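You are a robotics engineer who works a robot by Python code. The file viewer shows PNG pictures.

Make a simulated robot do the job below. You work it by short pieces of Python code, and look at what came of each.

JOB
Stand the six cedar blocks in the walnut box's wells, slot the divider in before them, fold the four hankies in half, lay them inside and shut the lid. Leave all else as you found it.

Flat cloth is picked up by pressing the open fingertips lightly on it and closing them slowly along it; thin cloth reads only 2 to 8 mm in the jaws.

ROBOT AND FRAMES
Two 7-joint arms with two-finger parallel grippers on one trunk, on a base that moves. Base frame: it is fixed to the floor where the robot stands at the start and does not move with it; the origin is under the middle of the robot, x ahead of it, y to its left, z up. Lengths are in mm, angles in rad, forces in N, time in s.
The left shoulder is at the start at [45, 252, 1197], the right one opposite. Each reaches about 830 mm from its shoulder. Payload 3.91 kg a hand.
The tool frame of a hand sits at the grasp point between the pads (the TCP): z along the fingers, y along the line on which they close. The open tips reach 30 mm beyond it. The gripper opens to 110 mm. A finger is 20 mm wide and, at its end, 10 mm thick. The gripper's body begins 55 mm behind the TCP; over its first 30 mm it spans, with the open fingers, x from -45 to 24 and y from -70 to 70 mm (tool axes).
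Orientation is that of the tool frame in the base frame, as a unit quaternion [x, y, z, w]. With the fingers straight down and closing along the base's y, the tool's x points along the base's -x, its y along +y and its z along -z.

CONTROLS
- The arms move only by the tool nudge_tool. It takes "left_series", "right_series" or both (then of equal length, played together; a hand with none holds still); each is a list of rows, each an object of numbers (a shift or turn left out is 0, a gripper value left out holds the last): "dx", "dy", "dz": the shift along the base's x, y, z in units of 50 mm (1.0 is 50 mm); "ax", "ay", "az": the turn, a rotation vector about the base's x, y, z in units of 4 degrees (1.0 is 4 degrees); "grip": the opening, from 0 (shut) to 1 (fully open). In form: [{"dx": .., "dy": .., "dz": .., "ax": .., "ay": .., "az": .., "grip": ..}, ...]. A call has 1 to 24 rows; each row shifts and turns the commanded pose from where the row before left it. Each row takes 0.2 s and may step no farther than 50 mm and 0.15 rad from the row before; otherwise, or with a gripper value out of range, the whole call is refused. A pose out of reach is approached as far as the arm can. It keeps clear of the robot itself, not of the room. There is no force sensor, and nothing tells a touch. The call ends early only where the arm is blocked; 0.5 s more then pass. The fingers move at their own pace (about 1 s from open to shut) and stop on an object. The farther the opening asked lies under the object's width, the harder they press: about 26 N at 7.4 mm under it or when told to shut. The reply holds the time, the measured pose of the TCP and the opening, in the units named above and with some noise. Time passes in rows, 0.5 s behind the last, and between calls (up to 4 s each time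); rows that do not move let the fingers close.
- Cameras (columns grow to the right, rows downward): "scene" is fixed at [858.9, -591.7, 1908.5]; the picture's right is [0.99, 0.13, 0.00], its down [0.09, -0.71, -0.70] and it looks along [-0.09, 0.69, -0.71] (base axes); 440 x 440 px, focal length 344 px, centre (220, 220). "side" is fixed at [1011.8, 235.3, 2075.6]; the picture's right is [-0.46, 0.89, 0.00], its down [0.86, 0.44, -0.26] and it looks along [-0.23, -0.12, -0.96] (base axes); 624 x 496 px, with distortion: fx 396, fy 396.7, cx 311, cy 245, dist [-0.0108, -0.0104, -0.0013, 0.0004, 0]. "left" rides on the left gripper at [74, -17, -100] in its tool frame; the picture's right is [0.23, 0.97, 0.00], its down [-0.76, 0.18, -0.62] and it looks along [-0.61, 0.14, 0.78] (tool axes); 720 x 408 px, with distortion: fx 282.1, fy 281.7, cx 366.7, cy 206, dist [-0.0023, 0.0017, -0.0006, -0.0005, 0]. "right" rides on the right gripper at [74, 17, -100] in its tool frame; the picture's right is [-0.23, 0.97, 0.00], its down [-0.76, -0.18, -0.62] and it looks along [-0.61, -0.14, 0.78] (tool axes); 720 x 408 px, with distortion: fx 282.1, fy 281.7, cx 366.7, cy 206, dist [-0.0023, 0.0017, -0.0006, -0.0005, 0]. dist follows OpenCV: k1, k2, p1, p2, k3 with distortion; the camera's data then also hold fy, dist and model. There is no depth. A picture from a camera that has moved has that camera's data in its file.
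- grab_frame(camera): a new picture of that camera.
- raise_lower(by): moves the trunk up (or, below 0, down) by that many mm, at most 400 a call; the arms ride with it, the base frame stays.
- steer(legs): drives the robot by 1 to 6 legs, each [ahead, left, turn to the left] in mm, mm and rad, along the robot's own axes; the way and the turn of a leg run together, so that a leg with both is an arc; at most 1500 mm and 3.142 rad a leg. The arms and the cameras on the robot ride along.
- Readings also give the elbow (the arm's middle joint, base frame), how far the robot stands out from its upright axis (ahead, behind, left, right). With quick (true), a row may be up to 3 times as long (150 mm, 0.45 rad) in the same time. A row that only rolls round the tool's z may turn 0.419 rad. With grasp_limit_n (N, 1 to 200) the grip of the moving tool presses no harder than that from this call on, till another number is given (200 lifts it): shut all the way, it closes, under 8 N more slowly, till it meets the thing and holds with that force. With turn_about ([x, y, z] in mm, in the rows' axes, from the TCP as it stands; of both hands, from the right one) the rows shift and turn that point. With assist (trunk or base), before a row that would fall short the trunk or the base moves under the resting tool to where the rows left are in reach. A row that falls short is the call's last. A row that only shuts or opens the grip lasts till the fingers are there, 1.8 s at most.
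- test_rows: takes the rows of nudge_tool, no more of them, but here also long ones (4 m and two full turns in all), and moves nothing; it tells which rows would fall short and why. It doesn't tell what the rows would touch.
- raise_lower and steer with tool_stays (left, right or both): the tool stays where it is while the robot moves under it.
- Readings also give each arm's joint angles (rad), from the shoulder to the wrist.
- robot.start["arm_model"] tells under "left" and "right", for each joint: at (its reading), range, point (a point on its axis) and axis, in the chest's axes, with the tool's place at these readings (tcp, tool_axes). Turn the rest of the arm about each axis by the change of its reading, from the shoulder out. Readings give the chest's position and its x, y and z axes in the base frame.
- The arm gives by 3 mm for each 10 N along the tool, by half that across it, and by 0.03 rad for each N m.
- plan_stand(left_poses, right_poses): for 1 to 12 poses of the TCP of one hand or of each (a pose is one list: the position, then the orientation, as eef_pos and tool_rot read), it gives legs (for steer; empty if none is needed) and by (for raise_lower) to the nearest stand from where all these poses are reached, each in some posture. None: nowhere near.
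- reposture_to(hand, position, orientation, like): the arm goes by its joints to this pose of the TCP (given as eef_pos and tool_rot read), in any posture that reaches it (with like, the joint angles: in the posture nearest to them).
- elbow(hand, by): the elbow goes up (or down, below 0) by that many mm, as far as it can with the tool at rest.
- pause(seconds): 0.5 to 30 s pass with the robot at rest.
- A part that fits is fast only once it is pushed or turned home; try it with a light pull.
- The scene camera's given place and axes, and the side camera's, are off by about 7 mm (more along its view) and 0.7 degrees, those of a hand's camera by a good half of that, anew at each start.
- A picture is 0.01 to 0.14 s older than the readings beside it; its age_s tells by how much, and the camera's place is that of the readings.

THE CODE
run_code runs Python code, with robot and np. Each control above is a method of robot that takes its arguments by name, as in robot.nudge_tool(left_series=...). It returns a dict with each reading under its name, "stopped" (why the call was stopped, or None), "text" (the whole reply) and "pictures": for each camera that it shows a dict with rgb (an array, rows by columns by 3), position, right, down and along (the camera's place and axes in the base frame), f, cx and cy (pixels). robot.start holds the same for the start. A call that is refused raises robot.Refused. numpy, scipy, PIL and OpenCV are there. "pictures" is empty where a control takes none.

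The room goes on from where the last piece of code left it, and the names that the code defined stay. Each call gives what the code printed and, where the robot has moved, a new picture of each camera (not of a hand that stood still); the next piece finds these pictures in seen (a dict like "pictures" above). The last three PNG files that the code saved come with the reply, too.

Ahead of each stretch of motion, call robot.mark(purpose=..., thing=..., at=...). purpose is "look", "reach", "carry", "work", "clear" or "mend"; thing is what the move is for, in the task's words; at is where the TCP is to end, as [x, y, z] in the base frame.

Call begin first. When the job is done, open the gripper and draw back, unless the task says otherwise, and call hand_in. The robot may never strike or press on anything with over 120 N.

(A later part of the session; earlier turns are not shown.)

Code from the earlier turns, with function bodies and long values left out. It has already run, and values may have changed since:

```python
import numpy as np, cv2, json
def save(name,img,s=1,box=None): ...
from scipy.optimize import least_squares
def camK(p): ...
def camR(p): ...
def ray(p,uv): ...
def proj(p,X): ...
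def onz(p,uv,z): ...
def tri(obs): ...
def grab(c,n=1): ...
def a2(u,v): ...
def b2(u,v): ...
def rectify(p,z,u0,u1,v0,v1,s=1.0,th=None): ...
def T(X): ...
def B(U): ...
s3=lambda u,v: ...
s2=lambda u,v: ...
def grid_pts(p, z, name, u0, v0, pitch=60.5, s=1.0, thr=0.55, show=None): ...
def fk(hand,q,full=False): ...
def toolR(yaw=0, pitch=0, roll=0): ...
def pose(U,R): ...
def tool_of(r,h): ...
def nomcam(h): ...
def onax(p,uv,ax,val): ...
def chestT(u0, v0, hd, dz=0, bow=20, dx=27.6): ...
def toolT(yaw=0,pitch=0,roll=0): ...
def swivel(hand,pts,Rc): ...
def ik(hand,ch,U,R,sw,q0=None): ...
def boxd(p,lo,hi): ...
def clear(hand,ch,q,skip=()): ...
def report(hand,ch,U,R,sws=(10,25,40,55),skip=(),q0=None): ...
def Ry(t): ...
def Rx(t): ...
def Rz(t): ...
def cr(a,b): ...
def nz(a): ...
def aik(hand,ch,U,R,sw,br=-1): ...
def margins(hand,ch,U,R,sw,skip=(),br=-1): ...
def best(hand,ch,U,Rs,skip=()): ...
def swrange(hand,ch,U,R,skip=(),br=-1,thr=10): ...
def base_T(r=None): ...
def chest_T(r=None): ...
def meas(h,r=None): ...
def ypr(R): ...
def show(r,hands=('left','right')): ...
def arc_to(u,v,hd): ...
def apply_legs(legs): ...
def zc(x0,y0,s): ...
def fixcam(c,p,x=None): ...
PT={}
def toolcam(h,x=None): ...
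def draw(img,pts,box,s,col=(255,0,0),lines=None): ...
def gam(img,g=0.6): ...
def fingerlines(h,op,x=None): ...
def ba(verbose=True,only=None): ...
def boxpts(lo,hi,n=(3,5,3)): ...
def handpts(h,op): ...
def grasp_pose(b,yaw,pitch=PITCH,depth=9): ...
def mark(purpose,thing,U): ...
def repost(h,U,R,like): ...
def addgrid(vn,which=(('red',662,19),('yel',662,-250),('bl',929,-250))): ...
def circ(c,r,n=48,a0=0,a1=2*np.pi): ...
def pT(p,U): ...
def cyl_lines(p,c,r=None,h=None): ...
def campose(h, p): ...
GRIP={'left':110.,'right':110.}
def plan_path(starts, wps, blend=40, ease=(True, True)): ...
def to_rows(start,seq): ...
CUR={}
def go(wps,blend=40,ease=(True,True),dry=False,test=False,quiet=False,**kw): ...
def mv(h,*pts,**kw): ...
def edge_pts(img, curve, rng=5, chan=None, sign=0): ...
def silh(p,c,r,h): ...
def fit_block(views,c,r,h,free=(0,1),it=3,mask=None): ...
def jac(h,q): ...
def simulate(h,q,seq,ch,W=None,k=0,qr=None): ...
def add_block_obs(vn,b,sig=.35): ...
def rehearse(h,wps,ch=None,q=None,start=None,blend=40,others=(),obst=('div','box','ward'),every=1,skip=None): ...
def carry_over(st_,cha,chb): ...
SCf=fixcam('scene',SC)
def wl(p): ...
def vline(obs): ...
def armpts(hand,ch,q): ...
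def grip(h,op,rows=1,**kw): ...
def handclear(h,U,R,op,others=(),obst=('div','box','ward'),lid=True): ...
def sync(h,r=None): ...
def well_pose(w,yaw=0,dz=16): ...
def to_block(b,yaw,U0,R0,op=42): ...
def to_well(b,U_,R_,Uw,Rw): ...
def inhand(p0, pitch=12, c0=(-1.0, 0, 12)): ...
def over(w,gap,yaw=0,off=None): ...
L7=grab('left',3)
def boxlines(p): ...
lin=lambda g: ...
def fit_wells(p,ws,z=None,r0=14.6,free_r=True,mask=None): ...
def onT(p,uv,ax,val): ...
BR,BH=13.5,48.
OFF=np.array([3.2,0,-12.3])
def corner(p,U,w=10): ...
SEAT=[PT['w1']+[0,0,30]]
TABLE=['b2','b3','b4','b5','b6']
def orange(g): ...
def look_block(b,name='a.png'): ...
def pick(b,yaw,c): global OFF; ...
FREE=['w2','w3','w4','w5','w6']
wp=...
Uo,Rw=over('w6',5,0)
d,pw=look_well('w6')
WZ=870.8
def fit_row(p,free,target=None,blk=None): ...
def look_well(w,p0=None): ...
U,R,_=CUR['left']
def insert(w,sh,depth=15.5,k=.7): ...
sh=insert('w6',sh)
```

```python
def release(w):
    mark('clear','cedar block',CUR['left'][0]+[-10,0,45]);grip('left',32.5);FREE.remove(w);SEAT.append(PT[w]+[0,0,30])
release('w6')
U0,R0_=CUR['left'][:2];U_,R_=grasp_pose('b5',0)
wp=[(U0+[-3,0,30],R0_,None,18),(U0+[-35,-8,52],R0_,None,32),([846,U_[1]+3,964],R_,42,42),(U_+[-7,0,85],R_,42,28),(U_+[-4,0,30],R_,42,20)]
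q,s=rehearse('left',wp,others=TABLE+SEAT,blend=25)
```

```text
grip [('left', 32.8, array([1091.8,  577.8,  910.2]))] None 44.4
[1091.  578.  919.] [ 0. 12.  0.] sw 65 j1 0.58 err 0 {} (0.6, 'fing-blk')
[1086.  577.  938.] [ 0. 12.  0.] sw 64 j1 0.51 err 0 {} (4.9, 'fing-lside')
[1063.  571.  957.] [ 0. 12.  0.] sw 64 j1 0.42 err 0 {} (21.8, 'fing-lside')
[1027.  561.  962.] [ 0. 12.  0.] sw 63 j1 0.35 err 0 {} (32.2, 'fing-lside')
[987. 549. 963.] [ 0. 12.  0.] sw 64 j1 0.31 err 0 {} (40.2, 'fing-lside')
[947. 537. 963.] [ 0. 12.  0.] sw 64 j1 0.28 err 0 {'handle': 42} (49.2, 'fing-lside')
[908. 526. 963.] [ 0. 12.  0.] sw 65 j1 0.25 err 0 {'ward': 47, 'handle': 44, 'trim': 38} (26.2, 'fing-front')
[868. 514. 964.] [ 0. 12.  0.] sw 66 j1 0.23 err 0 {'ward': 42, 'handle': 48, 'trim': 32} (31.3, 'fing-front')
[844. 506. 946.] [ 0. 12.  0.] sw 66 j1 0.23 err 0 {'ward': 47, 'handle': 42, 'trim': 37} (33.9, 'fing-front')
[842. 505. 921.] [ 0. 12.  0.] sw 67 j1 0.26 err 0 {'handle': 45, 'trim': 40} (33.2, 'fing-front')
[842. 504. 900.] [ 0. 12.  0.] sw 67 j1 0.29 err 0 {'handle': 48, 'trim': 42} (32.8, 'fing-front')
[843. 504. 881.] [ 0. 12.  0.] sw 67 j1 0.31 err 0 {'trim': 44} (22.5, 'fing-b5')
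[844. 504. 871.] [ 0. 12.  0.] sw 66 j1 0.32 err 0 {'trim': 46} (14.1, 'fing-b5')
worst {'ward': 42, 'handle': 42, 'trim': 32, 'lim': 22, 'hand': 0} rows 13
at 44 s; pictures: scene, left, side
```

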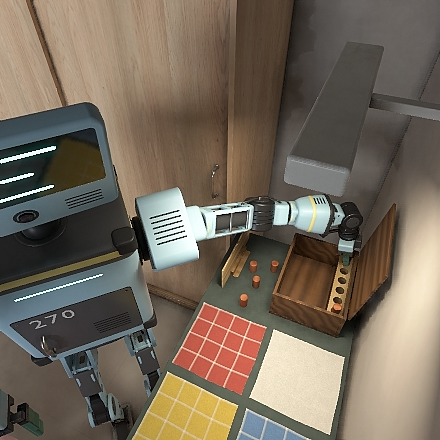

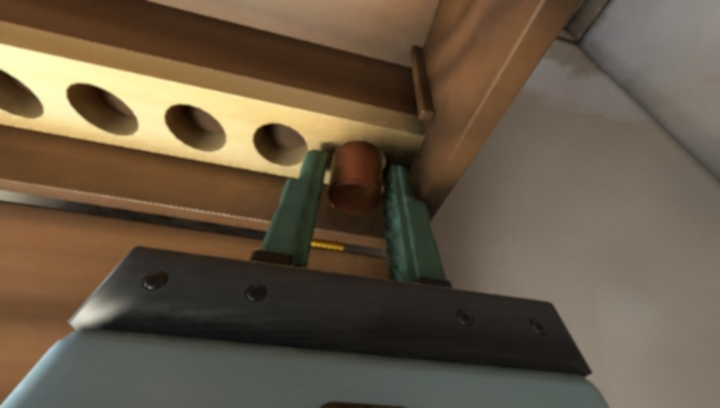

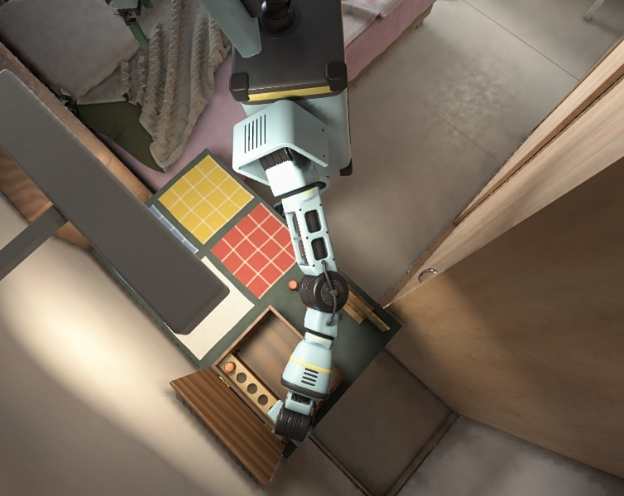

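```python
mark('reach','cedar block',U_)
r=mv('left',*wp,blend=25)
c=look_block('b5')
print(handclear('left',c-[2,0,9]-R_@[0,0,21],R_,42,[b for b in TABLE if b!='b5']))
```

```text
t 47.6 stopped None base [448.7 -21.  -45. ] chest [ 435.9   -6.8 1262.3] bow 7.0 out [398.0, 330.0, 700.0, 457.0]
  left [843.5 507.4 871.8] ypr [ 0.2 12.  -0.3] open 41.7 q [-0.81  0.19  1.3   1.82  1.   -1.41 -0.27] sw 65 elbow [ 516.  404. 1063.] {'trim': 45}
   err left [0.65 2.55 0.92] [-0.13 -0.03  0.09] rows 13
b5 seen [851.9 504.8 829.1] model [852.2 504.3 829.1] res 0.70
(12.7, 'motor-front')
at 48 s; pictures: scene, left, side, a.png
```

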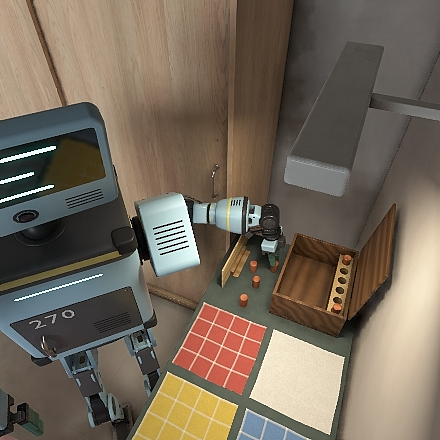

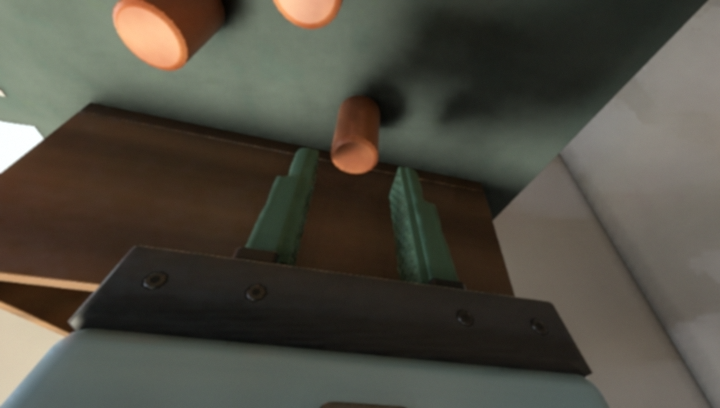

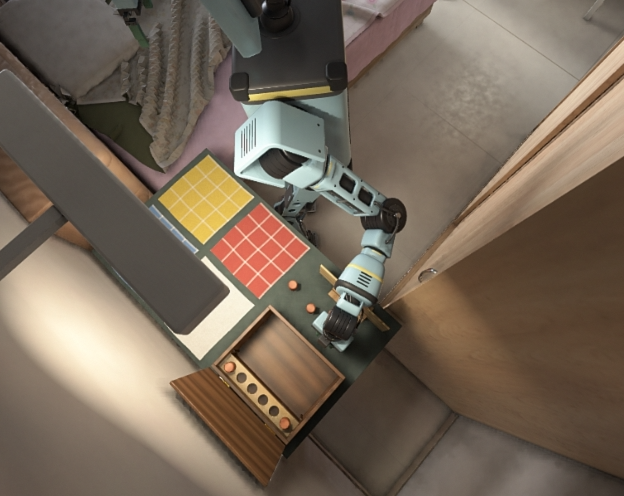

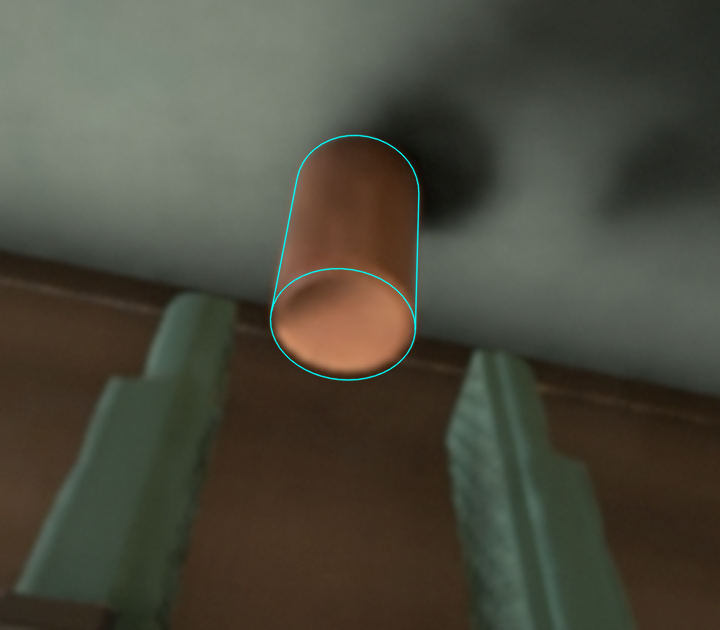

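```python
Uc,Rc,im=pick('b5',0,c-[1,0,0]);save('a.png',im);OFF[0]+=.3
Uo,Rw=over('w5',4,0);Uo=Uo+[-.8,1.7,-1.]
wp=[(Uc+[-2,0,100],Rc,None,30),([862,508,990],Rc,None,38),(Uo+[-40,-4,50],Rw,None,42),(Uo+[-3,0,25],Rw,None,25),(Uo,Rw,None,12)]
q,s=rehearse('left',wp,others=TABLE+SEAT,blend=25,every=0)
mark('carry','cedar block',over('w5',-17)[0])
r=mv('left',*wp,blend=25)
sh=look_well('w5')
```

```text
grip [('left', 26.4, array([846.5, 504.8, 841.2]))] None 49.4
in hand [  6.31  -0.09 -12.13] ypr [ 0.08 11.79  0.39] res 0.29 moved [ 1.9 -0.1  0. ]
worst {'ward': 45, 'handle': 40, 'div': 70, 'trim': 35, 'lim': 23, 'hand': 10} rows 14
t 52.6 stopped None base [448.7 -21.  -45. ] chest [ 436.3   -7.2 1261.9] bow 7.2 out [398.0, 280.0, 895.0, 457.0]
  left [1090.7  536.4  933.2] ypr [-0.1 12.1 -0.5] open 26.4 q [-0.62  0.97  1.13  1.03  1.12 -1.38 -0.26] sw 64 elbow [ 760.  435. 1128.] {}
   err left [ 1.77 -0.4  -0.8 ] [-0.27 -0.15 -0.36] rows 14
row off [ 0.34  0.55 -1.24] res 0.01 n 191 shift [-0.63 -0.72] gap 3.4
at 53 s; pictures: scene, left, side, a.png, b.png
```

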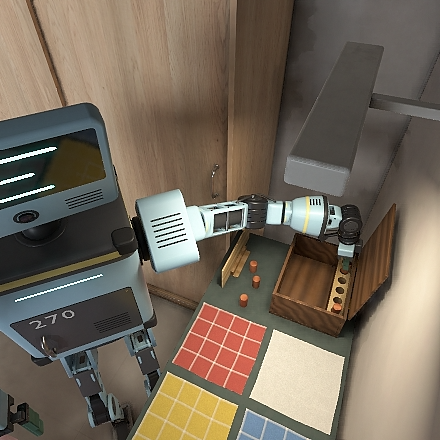

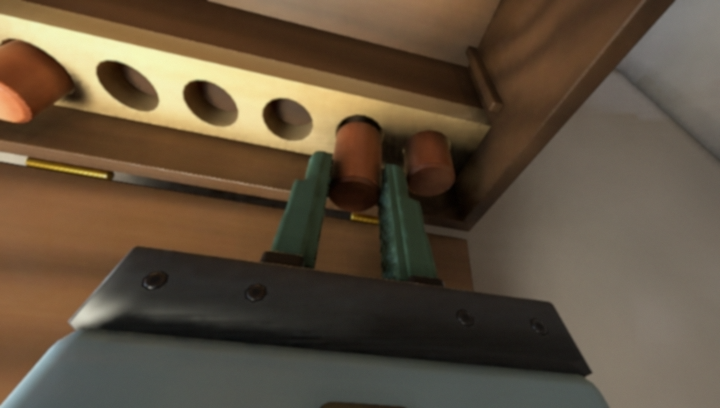

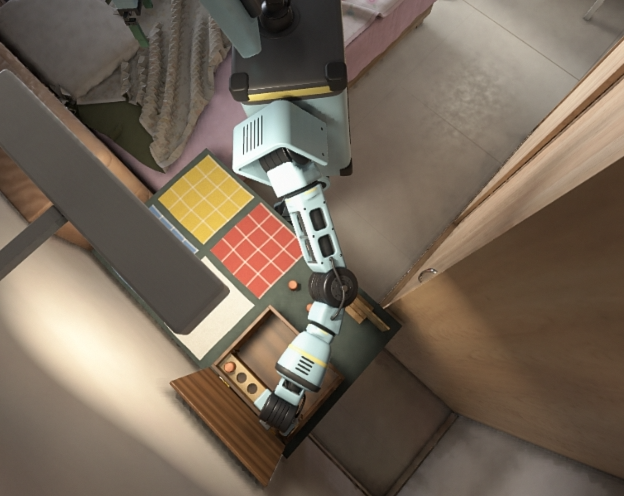

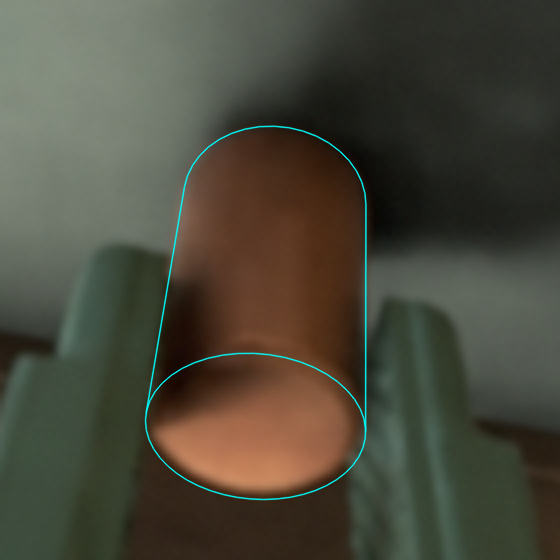

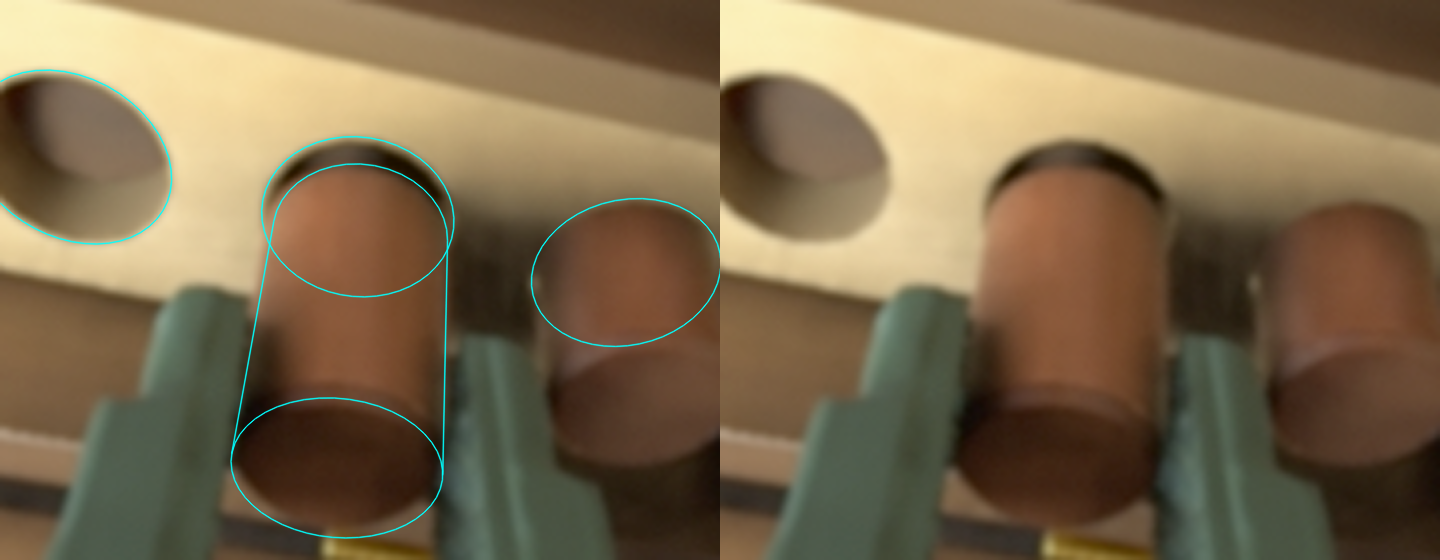

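```python
sh=insert('w5',sh)
assert 12<sh[2]<19 and np.abs(sh[:2]).max()<2.2
release('w5')
U0,R0_=CUR['left'][:2];U_,R_=grasp_pose('b4',0)
wp=[(U0+[-3,0,30],R0_,None,18),(U0+[-35,-8,52],R0_,None,32),([868,U_[1]+6,964],R_,42,42),(U_+[8,-2,70],R_,42,34),(U_+[0,-2,30],R_,42,20)]
q,s=rehearse('left',wp,others=TABLE+SEAT,blend=25,every=2)
```

```text
row off [-1.47 -0.67 -2.33] res 0.11 n 180 shift [ 0.91 -0.49] gap -15.7
grip [('left', 32.5, array([1089.8,  535.4,  912.8]))] None 54.5
[1089.  535.  921.] [-0. 12. -0.] sw 64 j1 0.55 err 0 {} (2.3, 'fing-blk')
[1065.  530.  958.] [-0. 12. -0.] sw 63 j1 0.44 err 0 {} (30.2, 'fing-blk')
[993. 510. 965.] [-0. 12. -0.] sw 62 j1 0.35 err 0 {} (74.9, 'fing-lside')
[916. 490. 964.] [-0. 12. -0.] sw 63 j1 0.29 err 0 {'handle': 48} (29.3, 'fing-front')
[847. 474. 951.] [-0. 12. -0.] sw 65 j1 0.25 err 0 {} (33.2, 'fing-front')
[793. 470. 918.] [ 0. 12.  0.] sw 68 j1 0.24 err 0 {} (58.3, 'fing-b4')
[774. 468. 880.] [ 0. 12.  0.] sw 70 j1 0.27 err 0 {} (20.2, 'fing-b4')
[772. 468. 871.] [ 0. 12.  0.] sw 70 j1 0.28 err 0 {'torso': 49} (12.1, 'fing-b4')
worst {'ward': 61, 'handle': 47, 'trim': 50, 'torso': 49, 'lim': 24, 'hand': 2} rows 14
at 55 s; pictures: scene, left, side, b.png
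```

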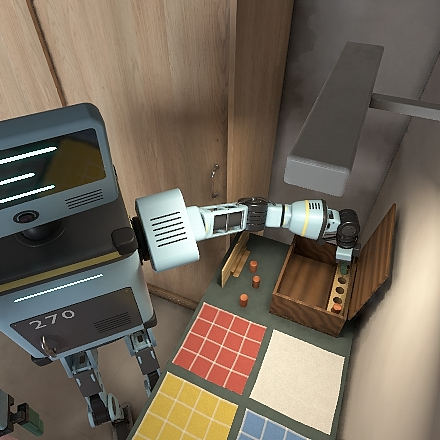

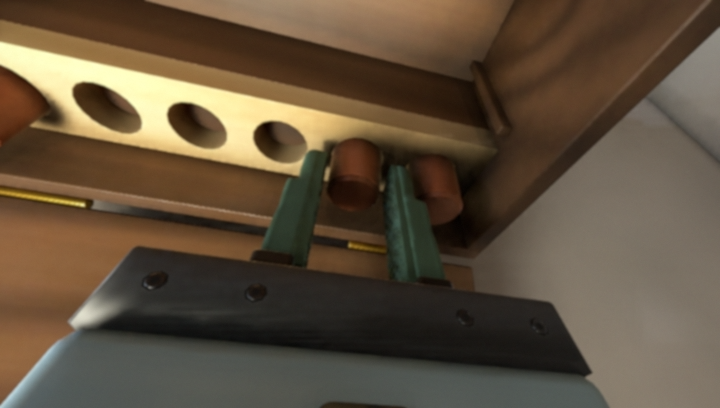

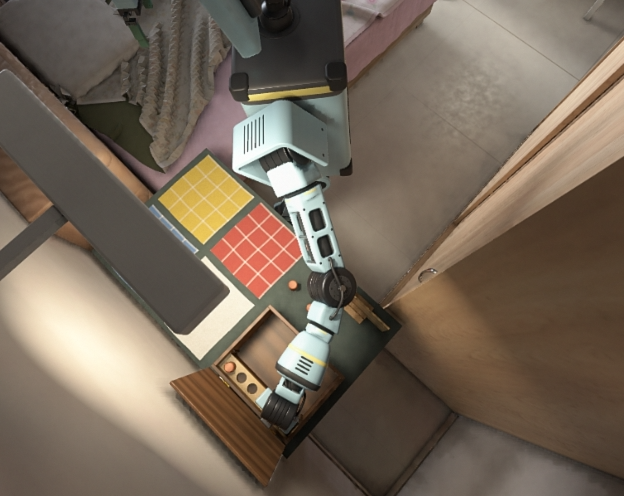

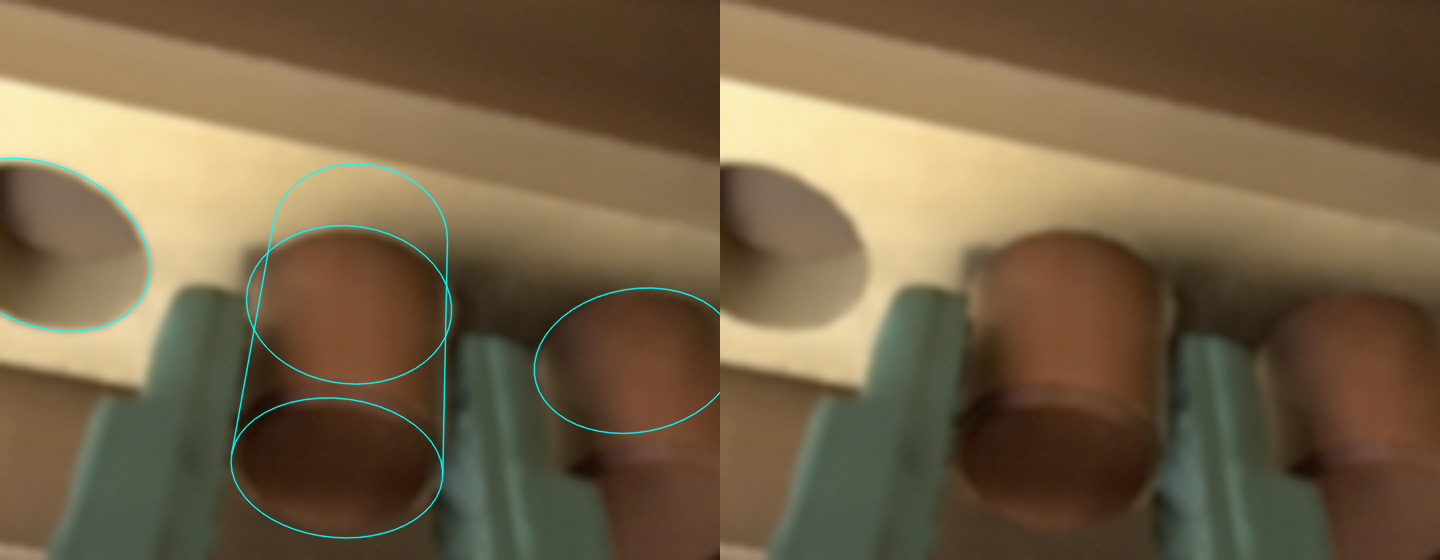

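```python
mark('reach','cedar block',U_)
r=mv('left',*wp,blend=25)
c=look_block('b4')
print(handclear('left',c-[0,0,9]-R_@[0,0,21],R_,42,[b for b in TABLE if b!='b4']))
s1=grab('scene',3);U,R,_=CUR['left']
save('b.png',draw(gam(s1['rgb'],.7),pT(SCf,boxpts([64,-32,-124],[96,-2,-90],(2,2,2))@R.T+U),(205,185,305,295),8,(0,255,255)))
```

```text
t 57.7 stopped None base [448.7 -21.  -45. ] chest [ 436.1   -7.2 1262.1] bow 7.1 out [398.0, 346.0, 621.0, 457.0]
  left [771.2 468.  871.1] ypr [ 0.4 11.5 -0.2] open 41.8 q [-0.83 -0.05  1.31  2.05  0.96 -1.43 -0.29] sw 67 elbow [ 445.  354. 1060.] {'torso': 47}
   err left [ 2.06 -1.31  1.15] [0.19 0.32 0.28] rows 14
b4 seen [776.8 471.7 829. ] model [776.5 470.4 829. ] res 0.68
(18.7, 'cam-div')
at 58 s; pictures: scene, left, side, a.png, b.png
```

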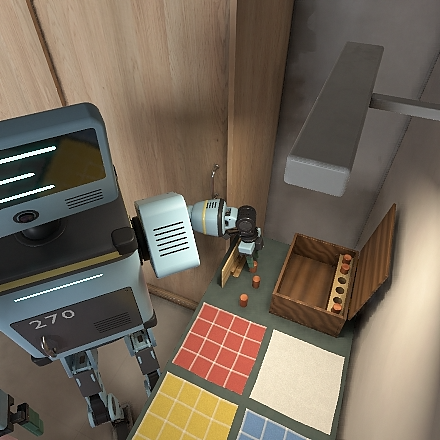

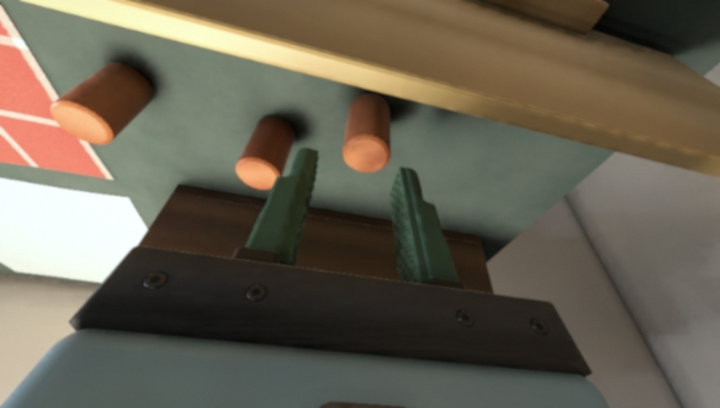

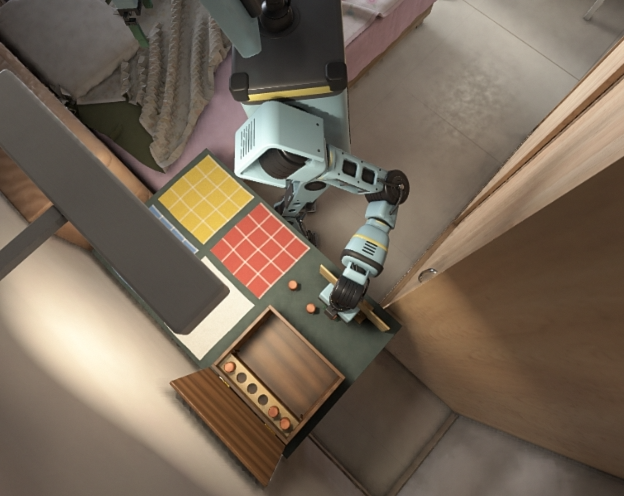

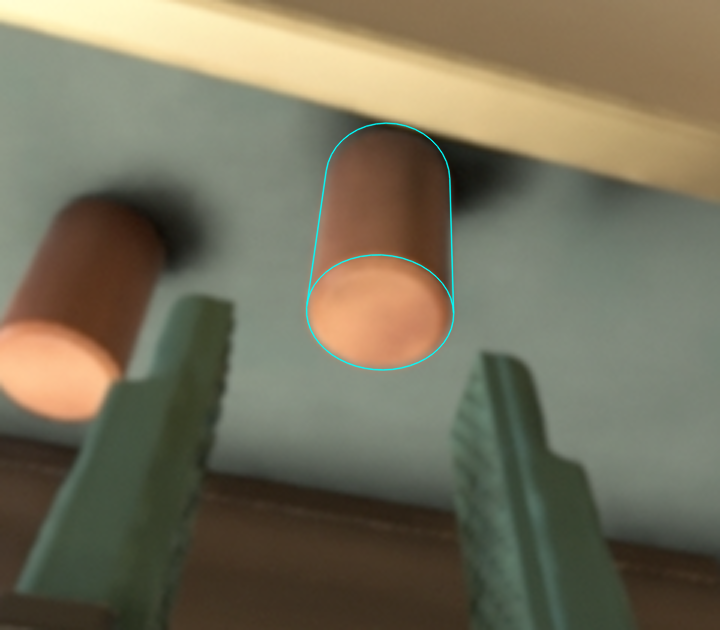

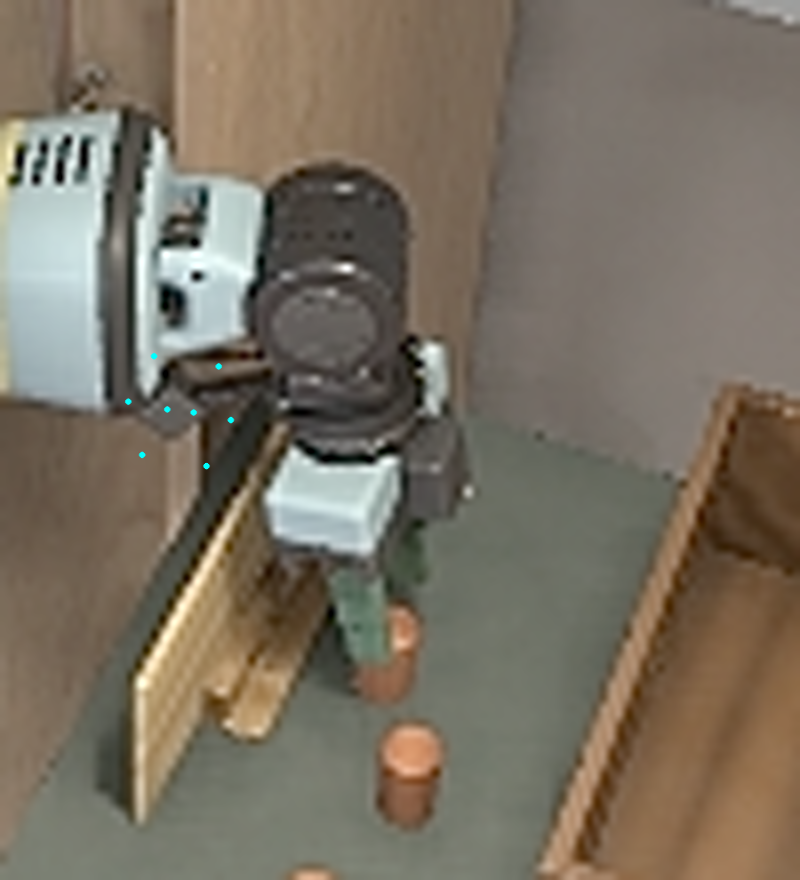

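```python
def refit_off(p0,off):
    p=fixcam('left',p0);U,R=campose('left',p0);Y=Rz(np.radians(ypr(R)[0]));blk=U+Y@off
    x,e=fit_block([p],blk,14.0,46.5,(0,1),mask=lambda e:((e[:,1]<132)&(e[:,0]>345)&(e[:,0]<374))|((e[:,1]>134)&(e[:,1]<150)))
    return Y.T@(x[:3]-U),e
print('check on block 2',refit_off(pw,np.array([5.8,0,-9.8])),'block 1',refit_off(L7,np.array([2.9,0,-12.05])))
R=toolT(0,12);U=c-[0,0,9]-R@[0,0,21]
mv('left',(U,R,None,12),quiet=True);r=grip('left',18);TABLE.remove('b4');assert 25<r['left_opening']<29
Uc,Rc,_=CUR['left'];OFF=(c-Uc)*[1,0,1];print(OFF)
Uo,Rw=over('w4',4,0);Uo=Uo+[-.8,1.2,-.5]
wp=[(Uc+[3,0,62],Rc,None,28),([858,476,988],Rc,None,38),(Uo+[-40,-2,50],Rw,None,42),(Uo+[-3,0,25],Rw,None,25),(Uo,Rw,None,12)]
q,s=rehearse('left',wp,others=TABLE+SEAT,blend=25,every=0)
mark('carry','cedar block',over('w4',-17)[0])
r=mv('left',*wp,blend=25)
p0=grab('left',3);o,e=refit_off(p0,OFF);print(o,e)
sh=look_well('w4',p0)
```

```text
check on block 2 (array([ 4.28,  0.55, -9.8 ]), 0.28280657425879446) block 1 (array([  1.76,   0.62, -12.05]), 0.0742730480829163)
grip [('left', 26.7, array([771.7, 471.1, 841. ]))] None 59.6
[  5.12   0.   -11.98]
worst {'ward': 61, 'handle': 46, 'trim': 51, 'torso': 47, 'lim': 26, 'hand': 10} rows 15
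t 63.0 stopped None base [448.7 -21.  -45. ] chest [ 436.1   -7.1 1262.1] bow 7.1 out [398.0, 280.0, 865.0, 457.0]
  left [1088.7  495.4  933.9] ypr [-0.2 12.1  0.1] open 26.7 q [-0.61  0.92  1.11  1.23  1.06 -1.42 -0.12] sw 63 elbow [ 745.  433. 1116.] {}
   err left [-2.8   2.97  0.96] [ 0.23 -0.13 -0.25] rows 15
[  5.13  -1.03 -11.98] 0.5236618178697081
row off [-1.24 -0.34 -0.1 ] res 0.01 n 131 shift [ 2.36 -4.48] gap 4.6
at 63 s; pictures: scene, left, side, b.png
```

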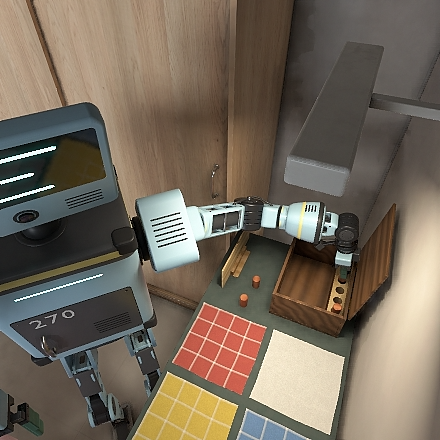

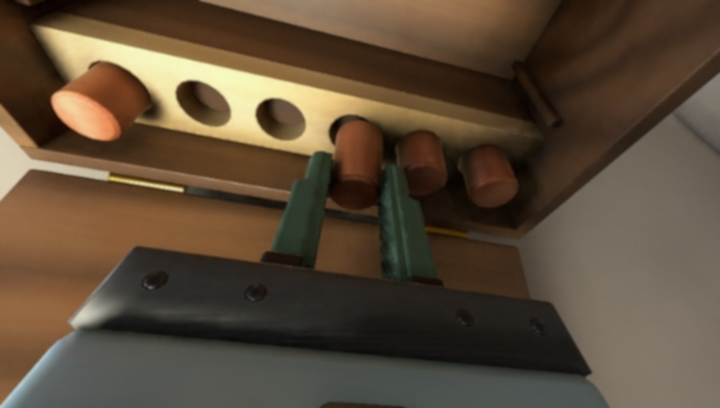

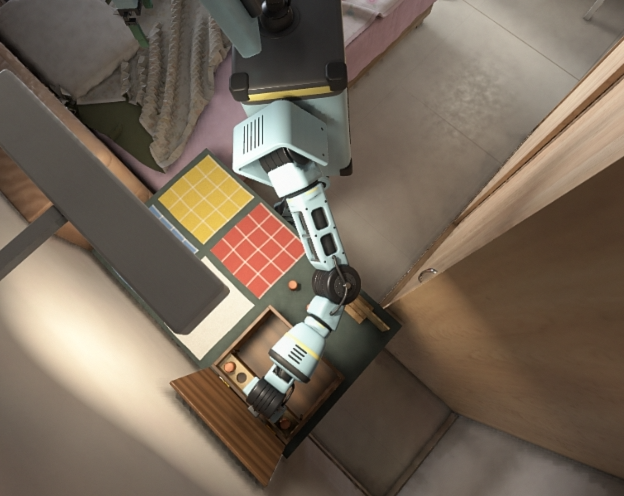

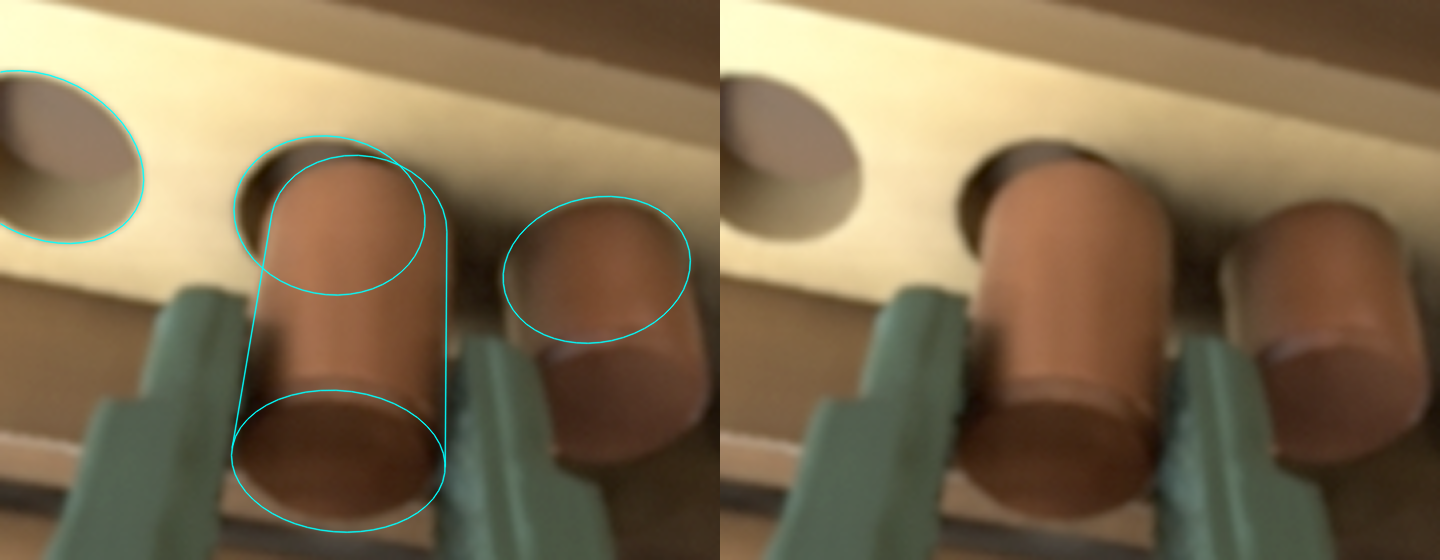

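```python
ACC={'left':np.zeros(3),'right':np.zeros(3)}
_go0=go
def go(wps,blend=40,ease=(True,True),dry=False,test=False,quiet=False,**kw):
    hs=sorted({h for w,s in wps for h in w})
    if not(dry or test):
        sq=plan_path({h:CUR[h] for h in hs},wps,blend,ease)
        for h in hs:ACC[h]=ACC[h]+sq[h][-1][0]-CUR[h][0]
    return _go0(wps,blend,ease,dry,test,quiet,**kw)
OFF[0]+=.4;sh[0]-=.4
def true_tcp(w,sh):return PT[w]+[0,0,BH]-sh-OFF
print('true-acc',true_tcp('w4',sh)-ACC['left'])
U,R,_=CUR['left']
r=mv('left',(U+[sh[0],sh[1],-1],R,None,4),(U+sh+[0,0,2],R,None,4),blend=1,quiet=True)
sh=look_well('w4');print('true-acc',true_tcp('w4',sh)-ACC['left'])
if np.abs(sh[:2]).max()<1.6:
    sh=insert('w4',sh);print('true-acc',true_tcp('w4',sh)-ACC['left'])
```

```text
true-acc [1091.32  495.98  935.35]
row off [ 0.35 -0.98 -1.36] res 0.01 n 124 shift [-1.26  1.  ] gap 1.7
true-acc [1092.58  494.98  935.08]
row off [-0.14 -0.26 -0.27] res 0.02 n 120 shift [0.85 0.93] gap -14.0
true-acc [1091.35  494.35  936.63]
at 65 s; pictures: scene, left, side, b.png
```

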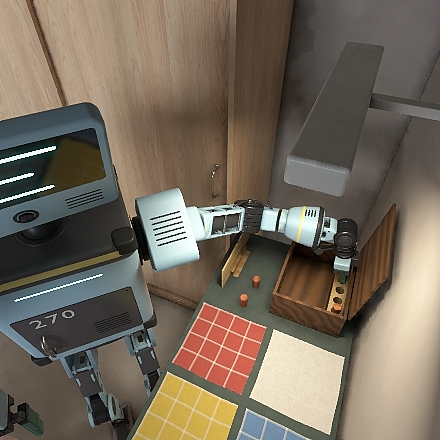

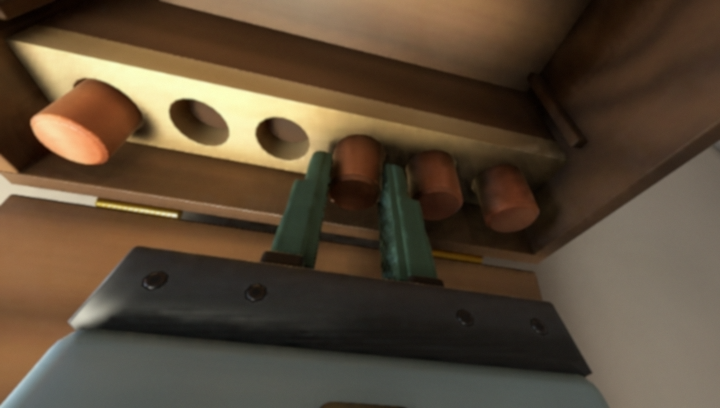

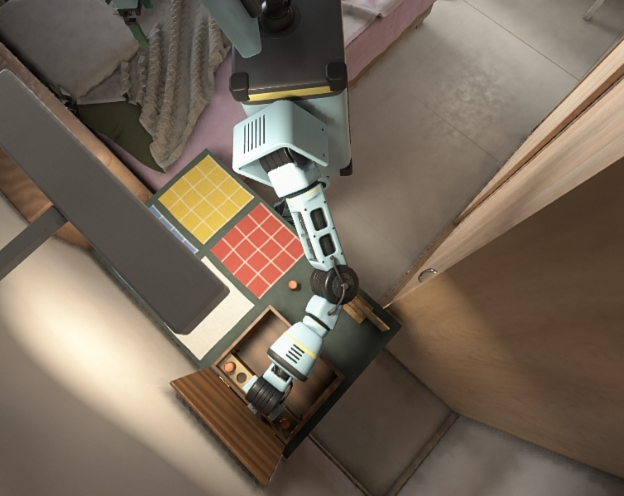

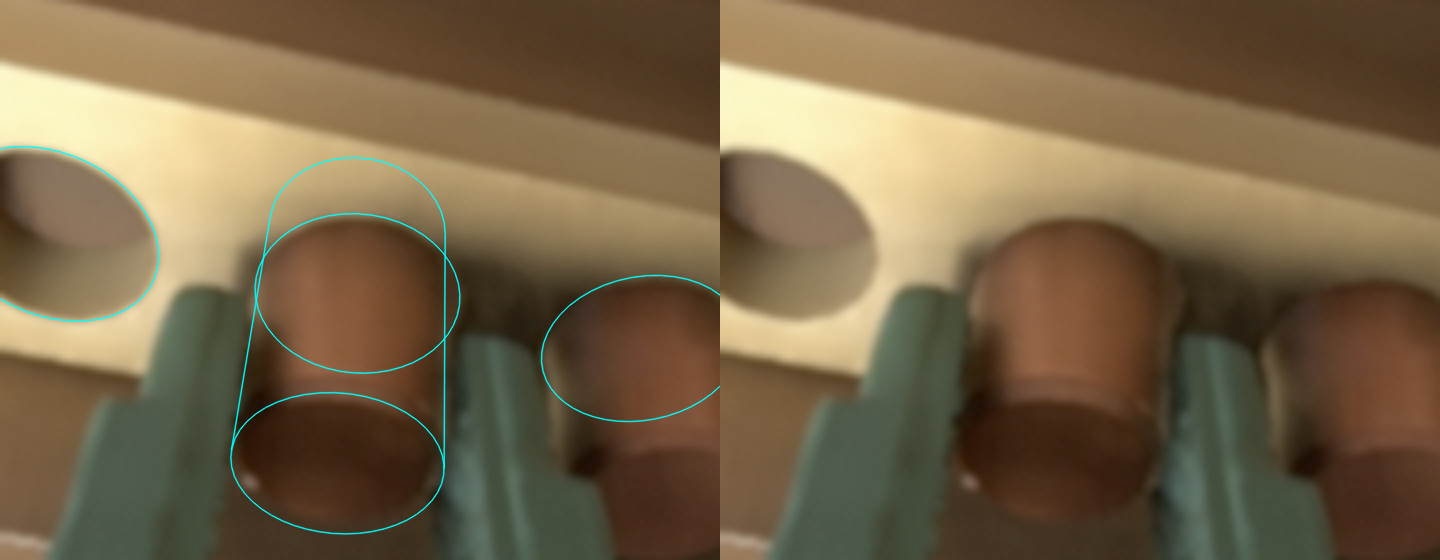

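```python
K0=np.array([1091.7,495.1,935.5])
def dr():U,R,g=CUR['left'];CUR['left']=(K0+ACC['left'],R,g)
release('w4');dr()
U0,R0_=CUR['left'][:2];U_,R_=grasp_pose('b3',0)
wp=[(U0+[-3,0,30],R0_,None,18),(U0+[-35,-8,52],R0_,None,32),([862,U_[1]+10,964],R_,42,42),(U_+[4,0,70],R_,42,34),(U_+[0,0,30],R_,42,20)]
q,s=rehearse('left',wp,others=TABLE+SEAT,blend=25,every=2)
mark('reach','cedar block',U_)
r=mv('left',*wp,blend=25)
c=look_block('b3')
print(handclear('left',c-[0,0,9]-R_@[0,0,21],R_,42,[b for b in TABLE if b!='b3']))
```

```text
grip [('left', 32.7, array([1092.3,  490.2,  916.5]))] None 65.9
[1092.  491.  924.] [-0. 12.  0.] sw 63 j1 0.57 err 0 {} (2.2, 'fing-blk')
[1065.  485.  962.] [-0. 12.  0.] sw 61 j1 0.47 err 0 {} (34.1, 'fing-blk')
[991. 461. 966.] [-0. 12.  0.] sw 61 j1 0.39 err 0 {} (86.9, 'fing-blk')
[913. 436. 965.] [-0. 12.  0.] sw 62 j1 0.32 err 0 {} (28.8, 'fing-front')
[845. 415. 946.] [-0. 12.  0.] sw 64 j1 0.28 err 0 {} (32.8, 'fing-front')
[810. 409. 900.] [ 0. 12.  0.] sw 67 j4 0.29 err 0 {} (40.2, 'fing-b3')
[806. 409. 871.] [ 0. 12.  0.] sw 67 j1 0.32 err 0 {} (13.2, 'fing-b3')
worst {'ward': 71, 'handle': 53, 'trim': 60, 'torso': 57, 'lim': 27, 'hand': 2} rows 13
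t 68.9 stopped None base [448.7 -21.  -45. ] chest [ 435.9   -7.  1262.1] bow 7.1 out [398.0, 345.0, 603.0, 457.0]
  left [805.8 407.5 867.5] ypr [ 0.1 12.1 -0.9] open 41.8 q [-0.84  0.01  1.14  2.17  0.88 -1.4  -0.07] sw 68 elbow [ 459.  365. 1060.] {}
   err left [ 0.81 -2.82 -2.39] [-0.44 -0.17 -0.09] rows 13
b3 seen [810.1 407.5 829.2] model [810.6 408.6 829.2] res 0.76
(11.9, 'cam-div')
at 69 s; pictures: scene, left, side, a.png
```

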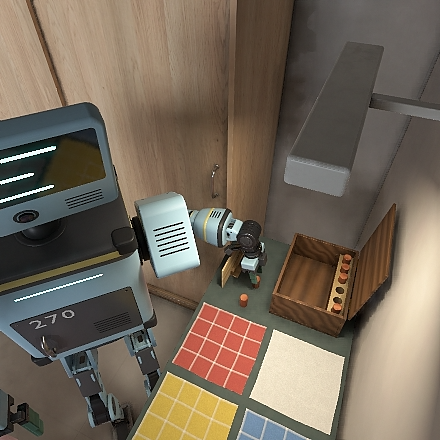

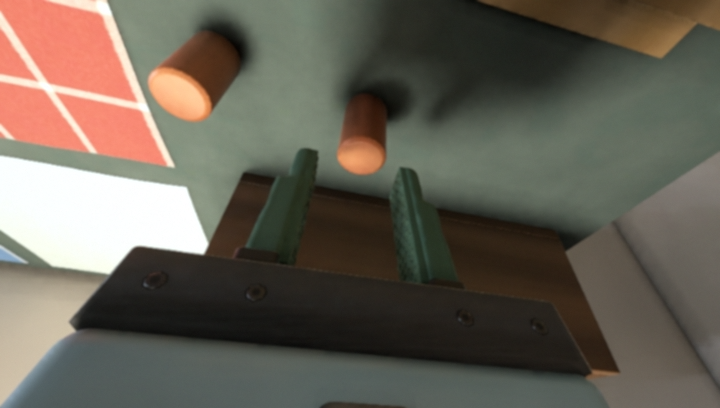

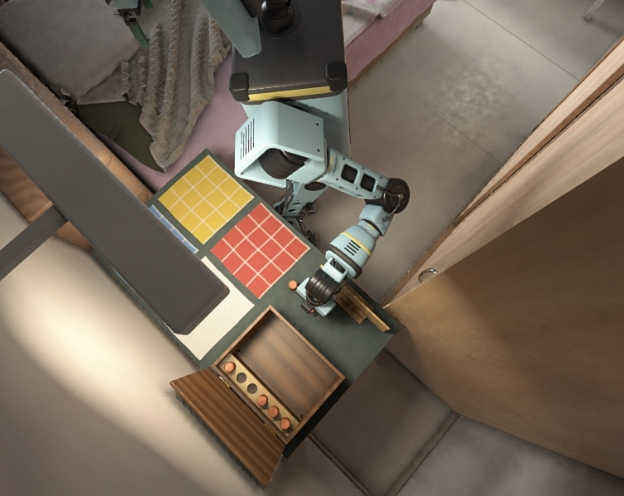

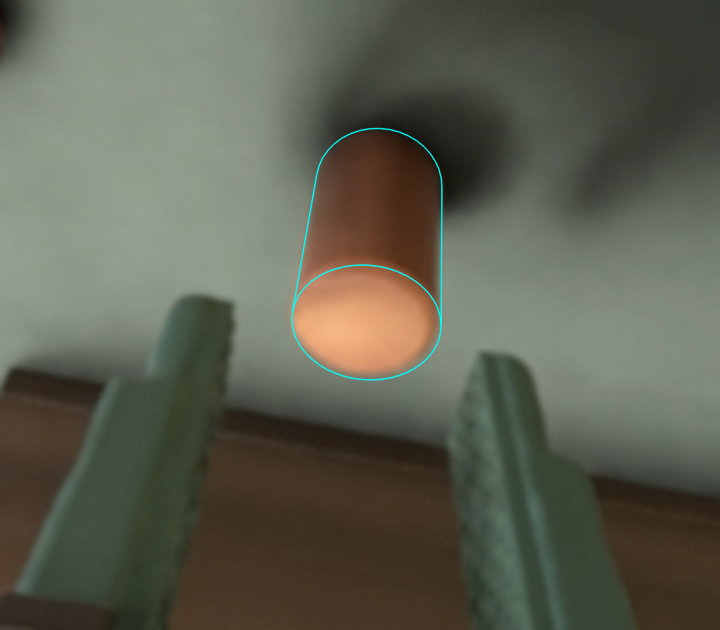

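```python
Uc,Rc,im=pick('b3',0,c);save('a.png',im);OFF[0]+=.3
dr();print('dead reckoning',CUR['left'][0],'camera',Uc);Uc=CUR['left'][0]
Uo,Rw=over('w3',4,0)
wp=[(Uc+[3,0,70],Rc,None,28),([856,416,988],Rc,None,38),(Uo+[-40,-2,50],Rw,None,42),(Uo+[-3,0,25],Rw,None,25),(Uo,Rw,None,12)]
q,s=rehearse('left',wp,others=TABLE+SEAT,blend=25,every=0)
mark('carry','cedar block',over('w3',-17)[0])
r=mv('left',*wp,blend=25)
sh=look_well('w3');print('true-acc',true_tcp('w3',sh)-ACC['left'])
```

```text
grip [('left', 26.6, array([805.6, 409. , 841.5]))] None 70.7
in hand [  4.4    0.03 -12.35] ypr [-0.11 11.85 -0.02] res 0.49 moved [-0.1  1.6  0. ]
dead reckoning [804.93 410.29 843.09] camera [805.58 409.   841.51]
worst {'ward': 66, 'handle': 47, 'div': 78, 'trim': 55, 'torso': 57, 'lim': 23, 'hand': 9} rows 15
t 74.2 stopped None base [448.7 -21.  -45. ] chest [ 435.7   -6.8 1262.4] bow 7.0 out [398.0, 280.0, 832.0, 457.0]
  left [1093.3  445.4  934.4] ypr [-0.  11.8 -0.2] open 26.5 q [-0.61  0.91  1.03  1.38  1.06 -1.44  0.04] sw 65 elbow [ 746.  435. 1111.] {}
   err left [ 0.31 -1.75 -0.13] [-0.02 -0.04 -0.13] rows 15
row off [ 0.08  0.01 -0.2 ] res 0.01 n 71 shift [-0.23  1.78] gap 4.1
true-acc [1091.93  493.32  935.57]
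at 74 s; pictures: scene, left, side, a.png, b.png
```

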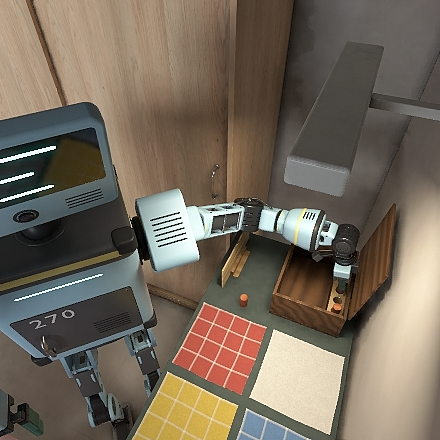

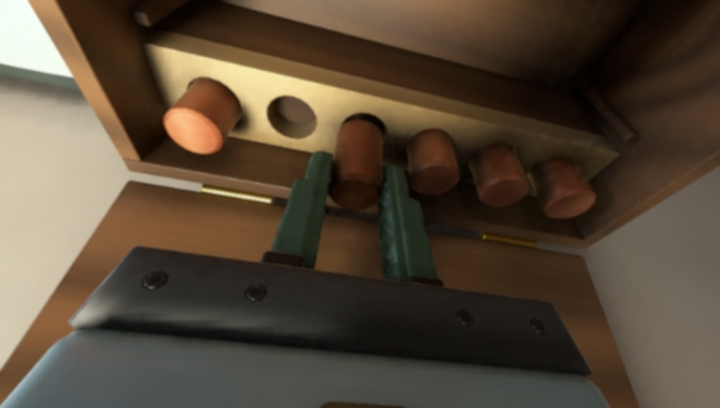

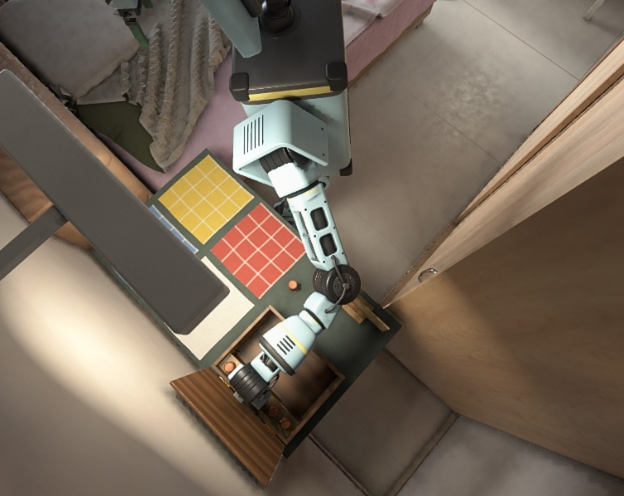

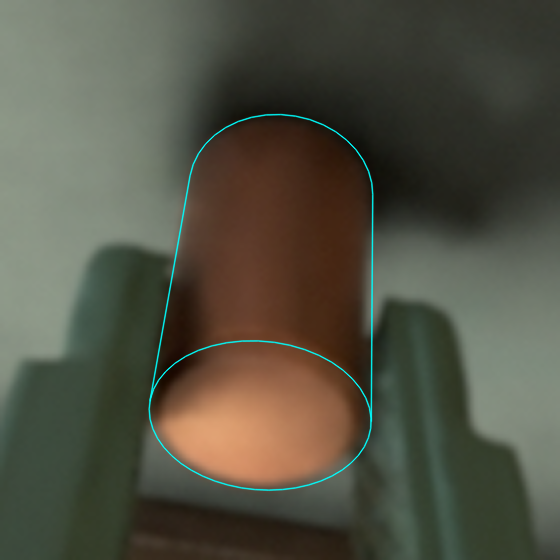

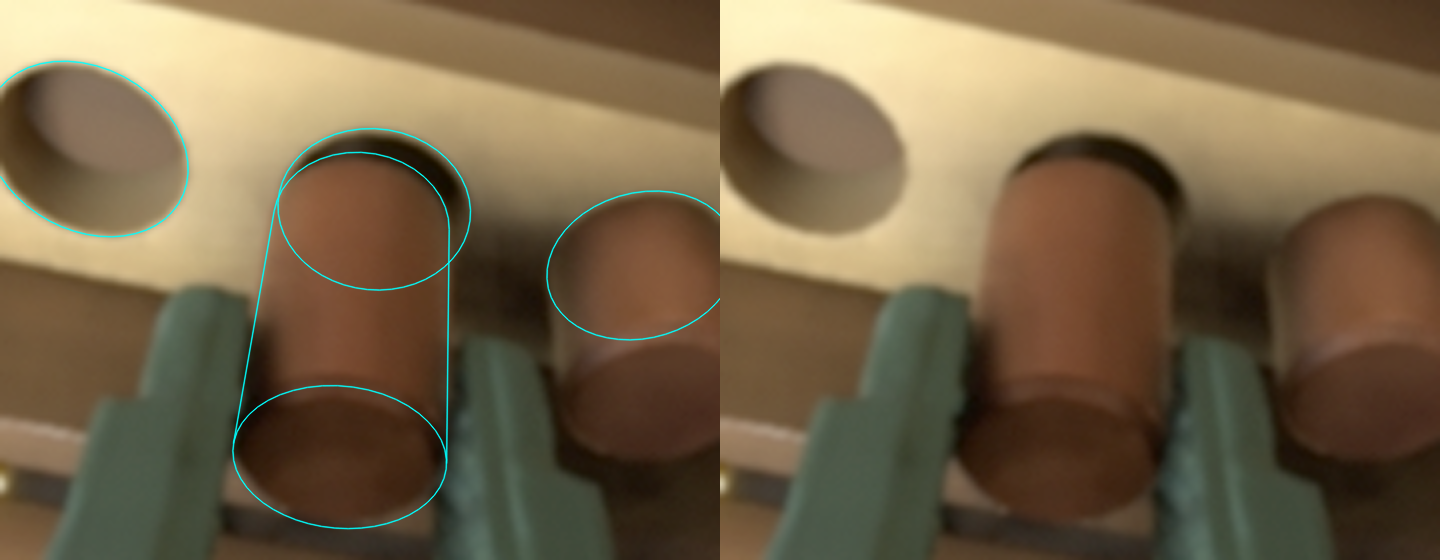

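```python
sh=insert('w3',sh,k=.85);print('true-acc',true_tcp('w3',sh)-ACC['left'])
assert 12<sh[2]<19 and np.abs(sh[:2]).max()<2.2
release('w3');K0=np.array([1091.7,494.3,935.5]);dr()
U0,R0_=CUR['left'][:2]
for yaw in(0,-20,20):
    U_,R_=grasp_pose('b2',yaw)
    wp=[(U0+[-3,0,30],R0_,None,18),(U0+[-35,-8,50],R0_,None,32),([866,352,958],R_,42,42),(U_+[10,3,52],R_,42,34),(U_+[0,0,28],R_,42,20)]
    q,s=rehearse('left',wp,others=TABLE+SEAT,blend=25,every=2 if yaw==0 else 0)
```

```text
row off [ 0.12 -0.68 -0.86] res 0.01 n 61 shift [-0.09 -1.6 ] gap -16.3
true-acc [1091.98  495.19  934.81]
grip [('left', 32.6, array([1094.8,  449.6,  913.9]))] None 76.3
[1093.  448.  924.] [-0. 12.  0.] sw 65 j1 0.56 err 0 {} (1.5, 'fing-blk')
[1064.  441.  961.] [-0. 12.  0.] sw 63 j1 0.47 err 0 {} (33.5, 'fing-blk')
[991. 409. 963.] [-0. 12.  0.] sw 63 j1 0.39 err 0 {} (58.0, 'fing-rside')
[915. 375. 960.] [-0. 12.  0.] sw 64 j1 0.32 err 0 {} (24.9, 'fing-front')
[849. 343. 941.] [ 0. 12.  0.] sw 66 j4 0.12 err 0 {} (26.7, 'fing-front')
[807. 322. 897.] [ 0. 12.  0.] sw 69 j4 0.08 err 0 {} (36.4, 'fing-b2')
[792. 316. 869.] [ 0. 12.  0.] sw 70 j4 0.11 err 0 {} (11.7, 'fing-b2')
worst {'ward': 73, 'handle': 55, 'trim': 62, 'torso': 51, 'lim': 7, 'hand': 1} rows 13
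worst {'ward': 71, 'handle': 50, 'trim': 60, 'torso': 56, 'lim': 11, 'hand': 1} rows 13
worst {'ward': 75, 'handle': 60, 'trim': 64, 'torso': 50, 'lim': 5, 'hand': 1} rows 13
at 76 s; pictures: scene, left, side, b.png
```

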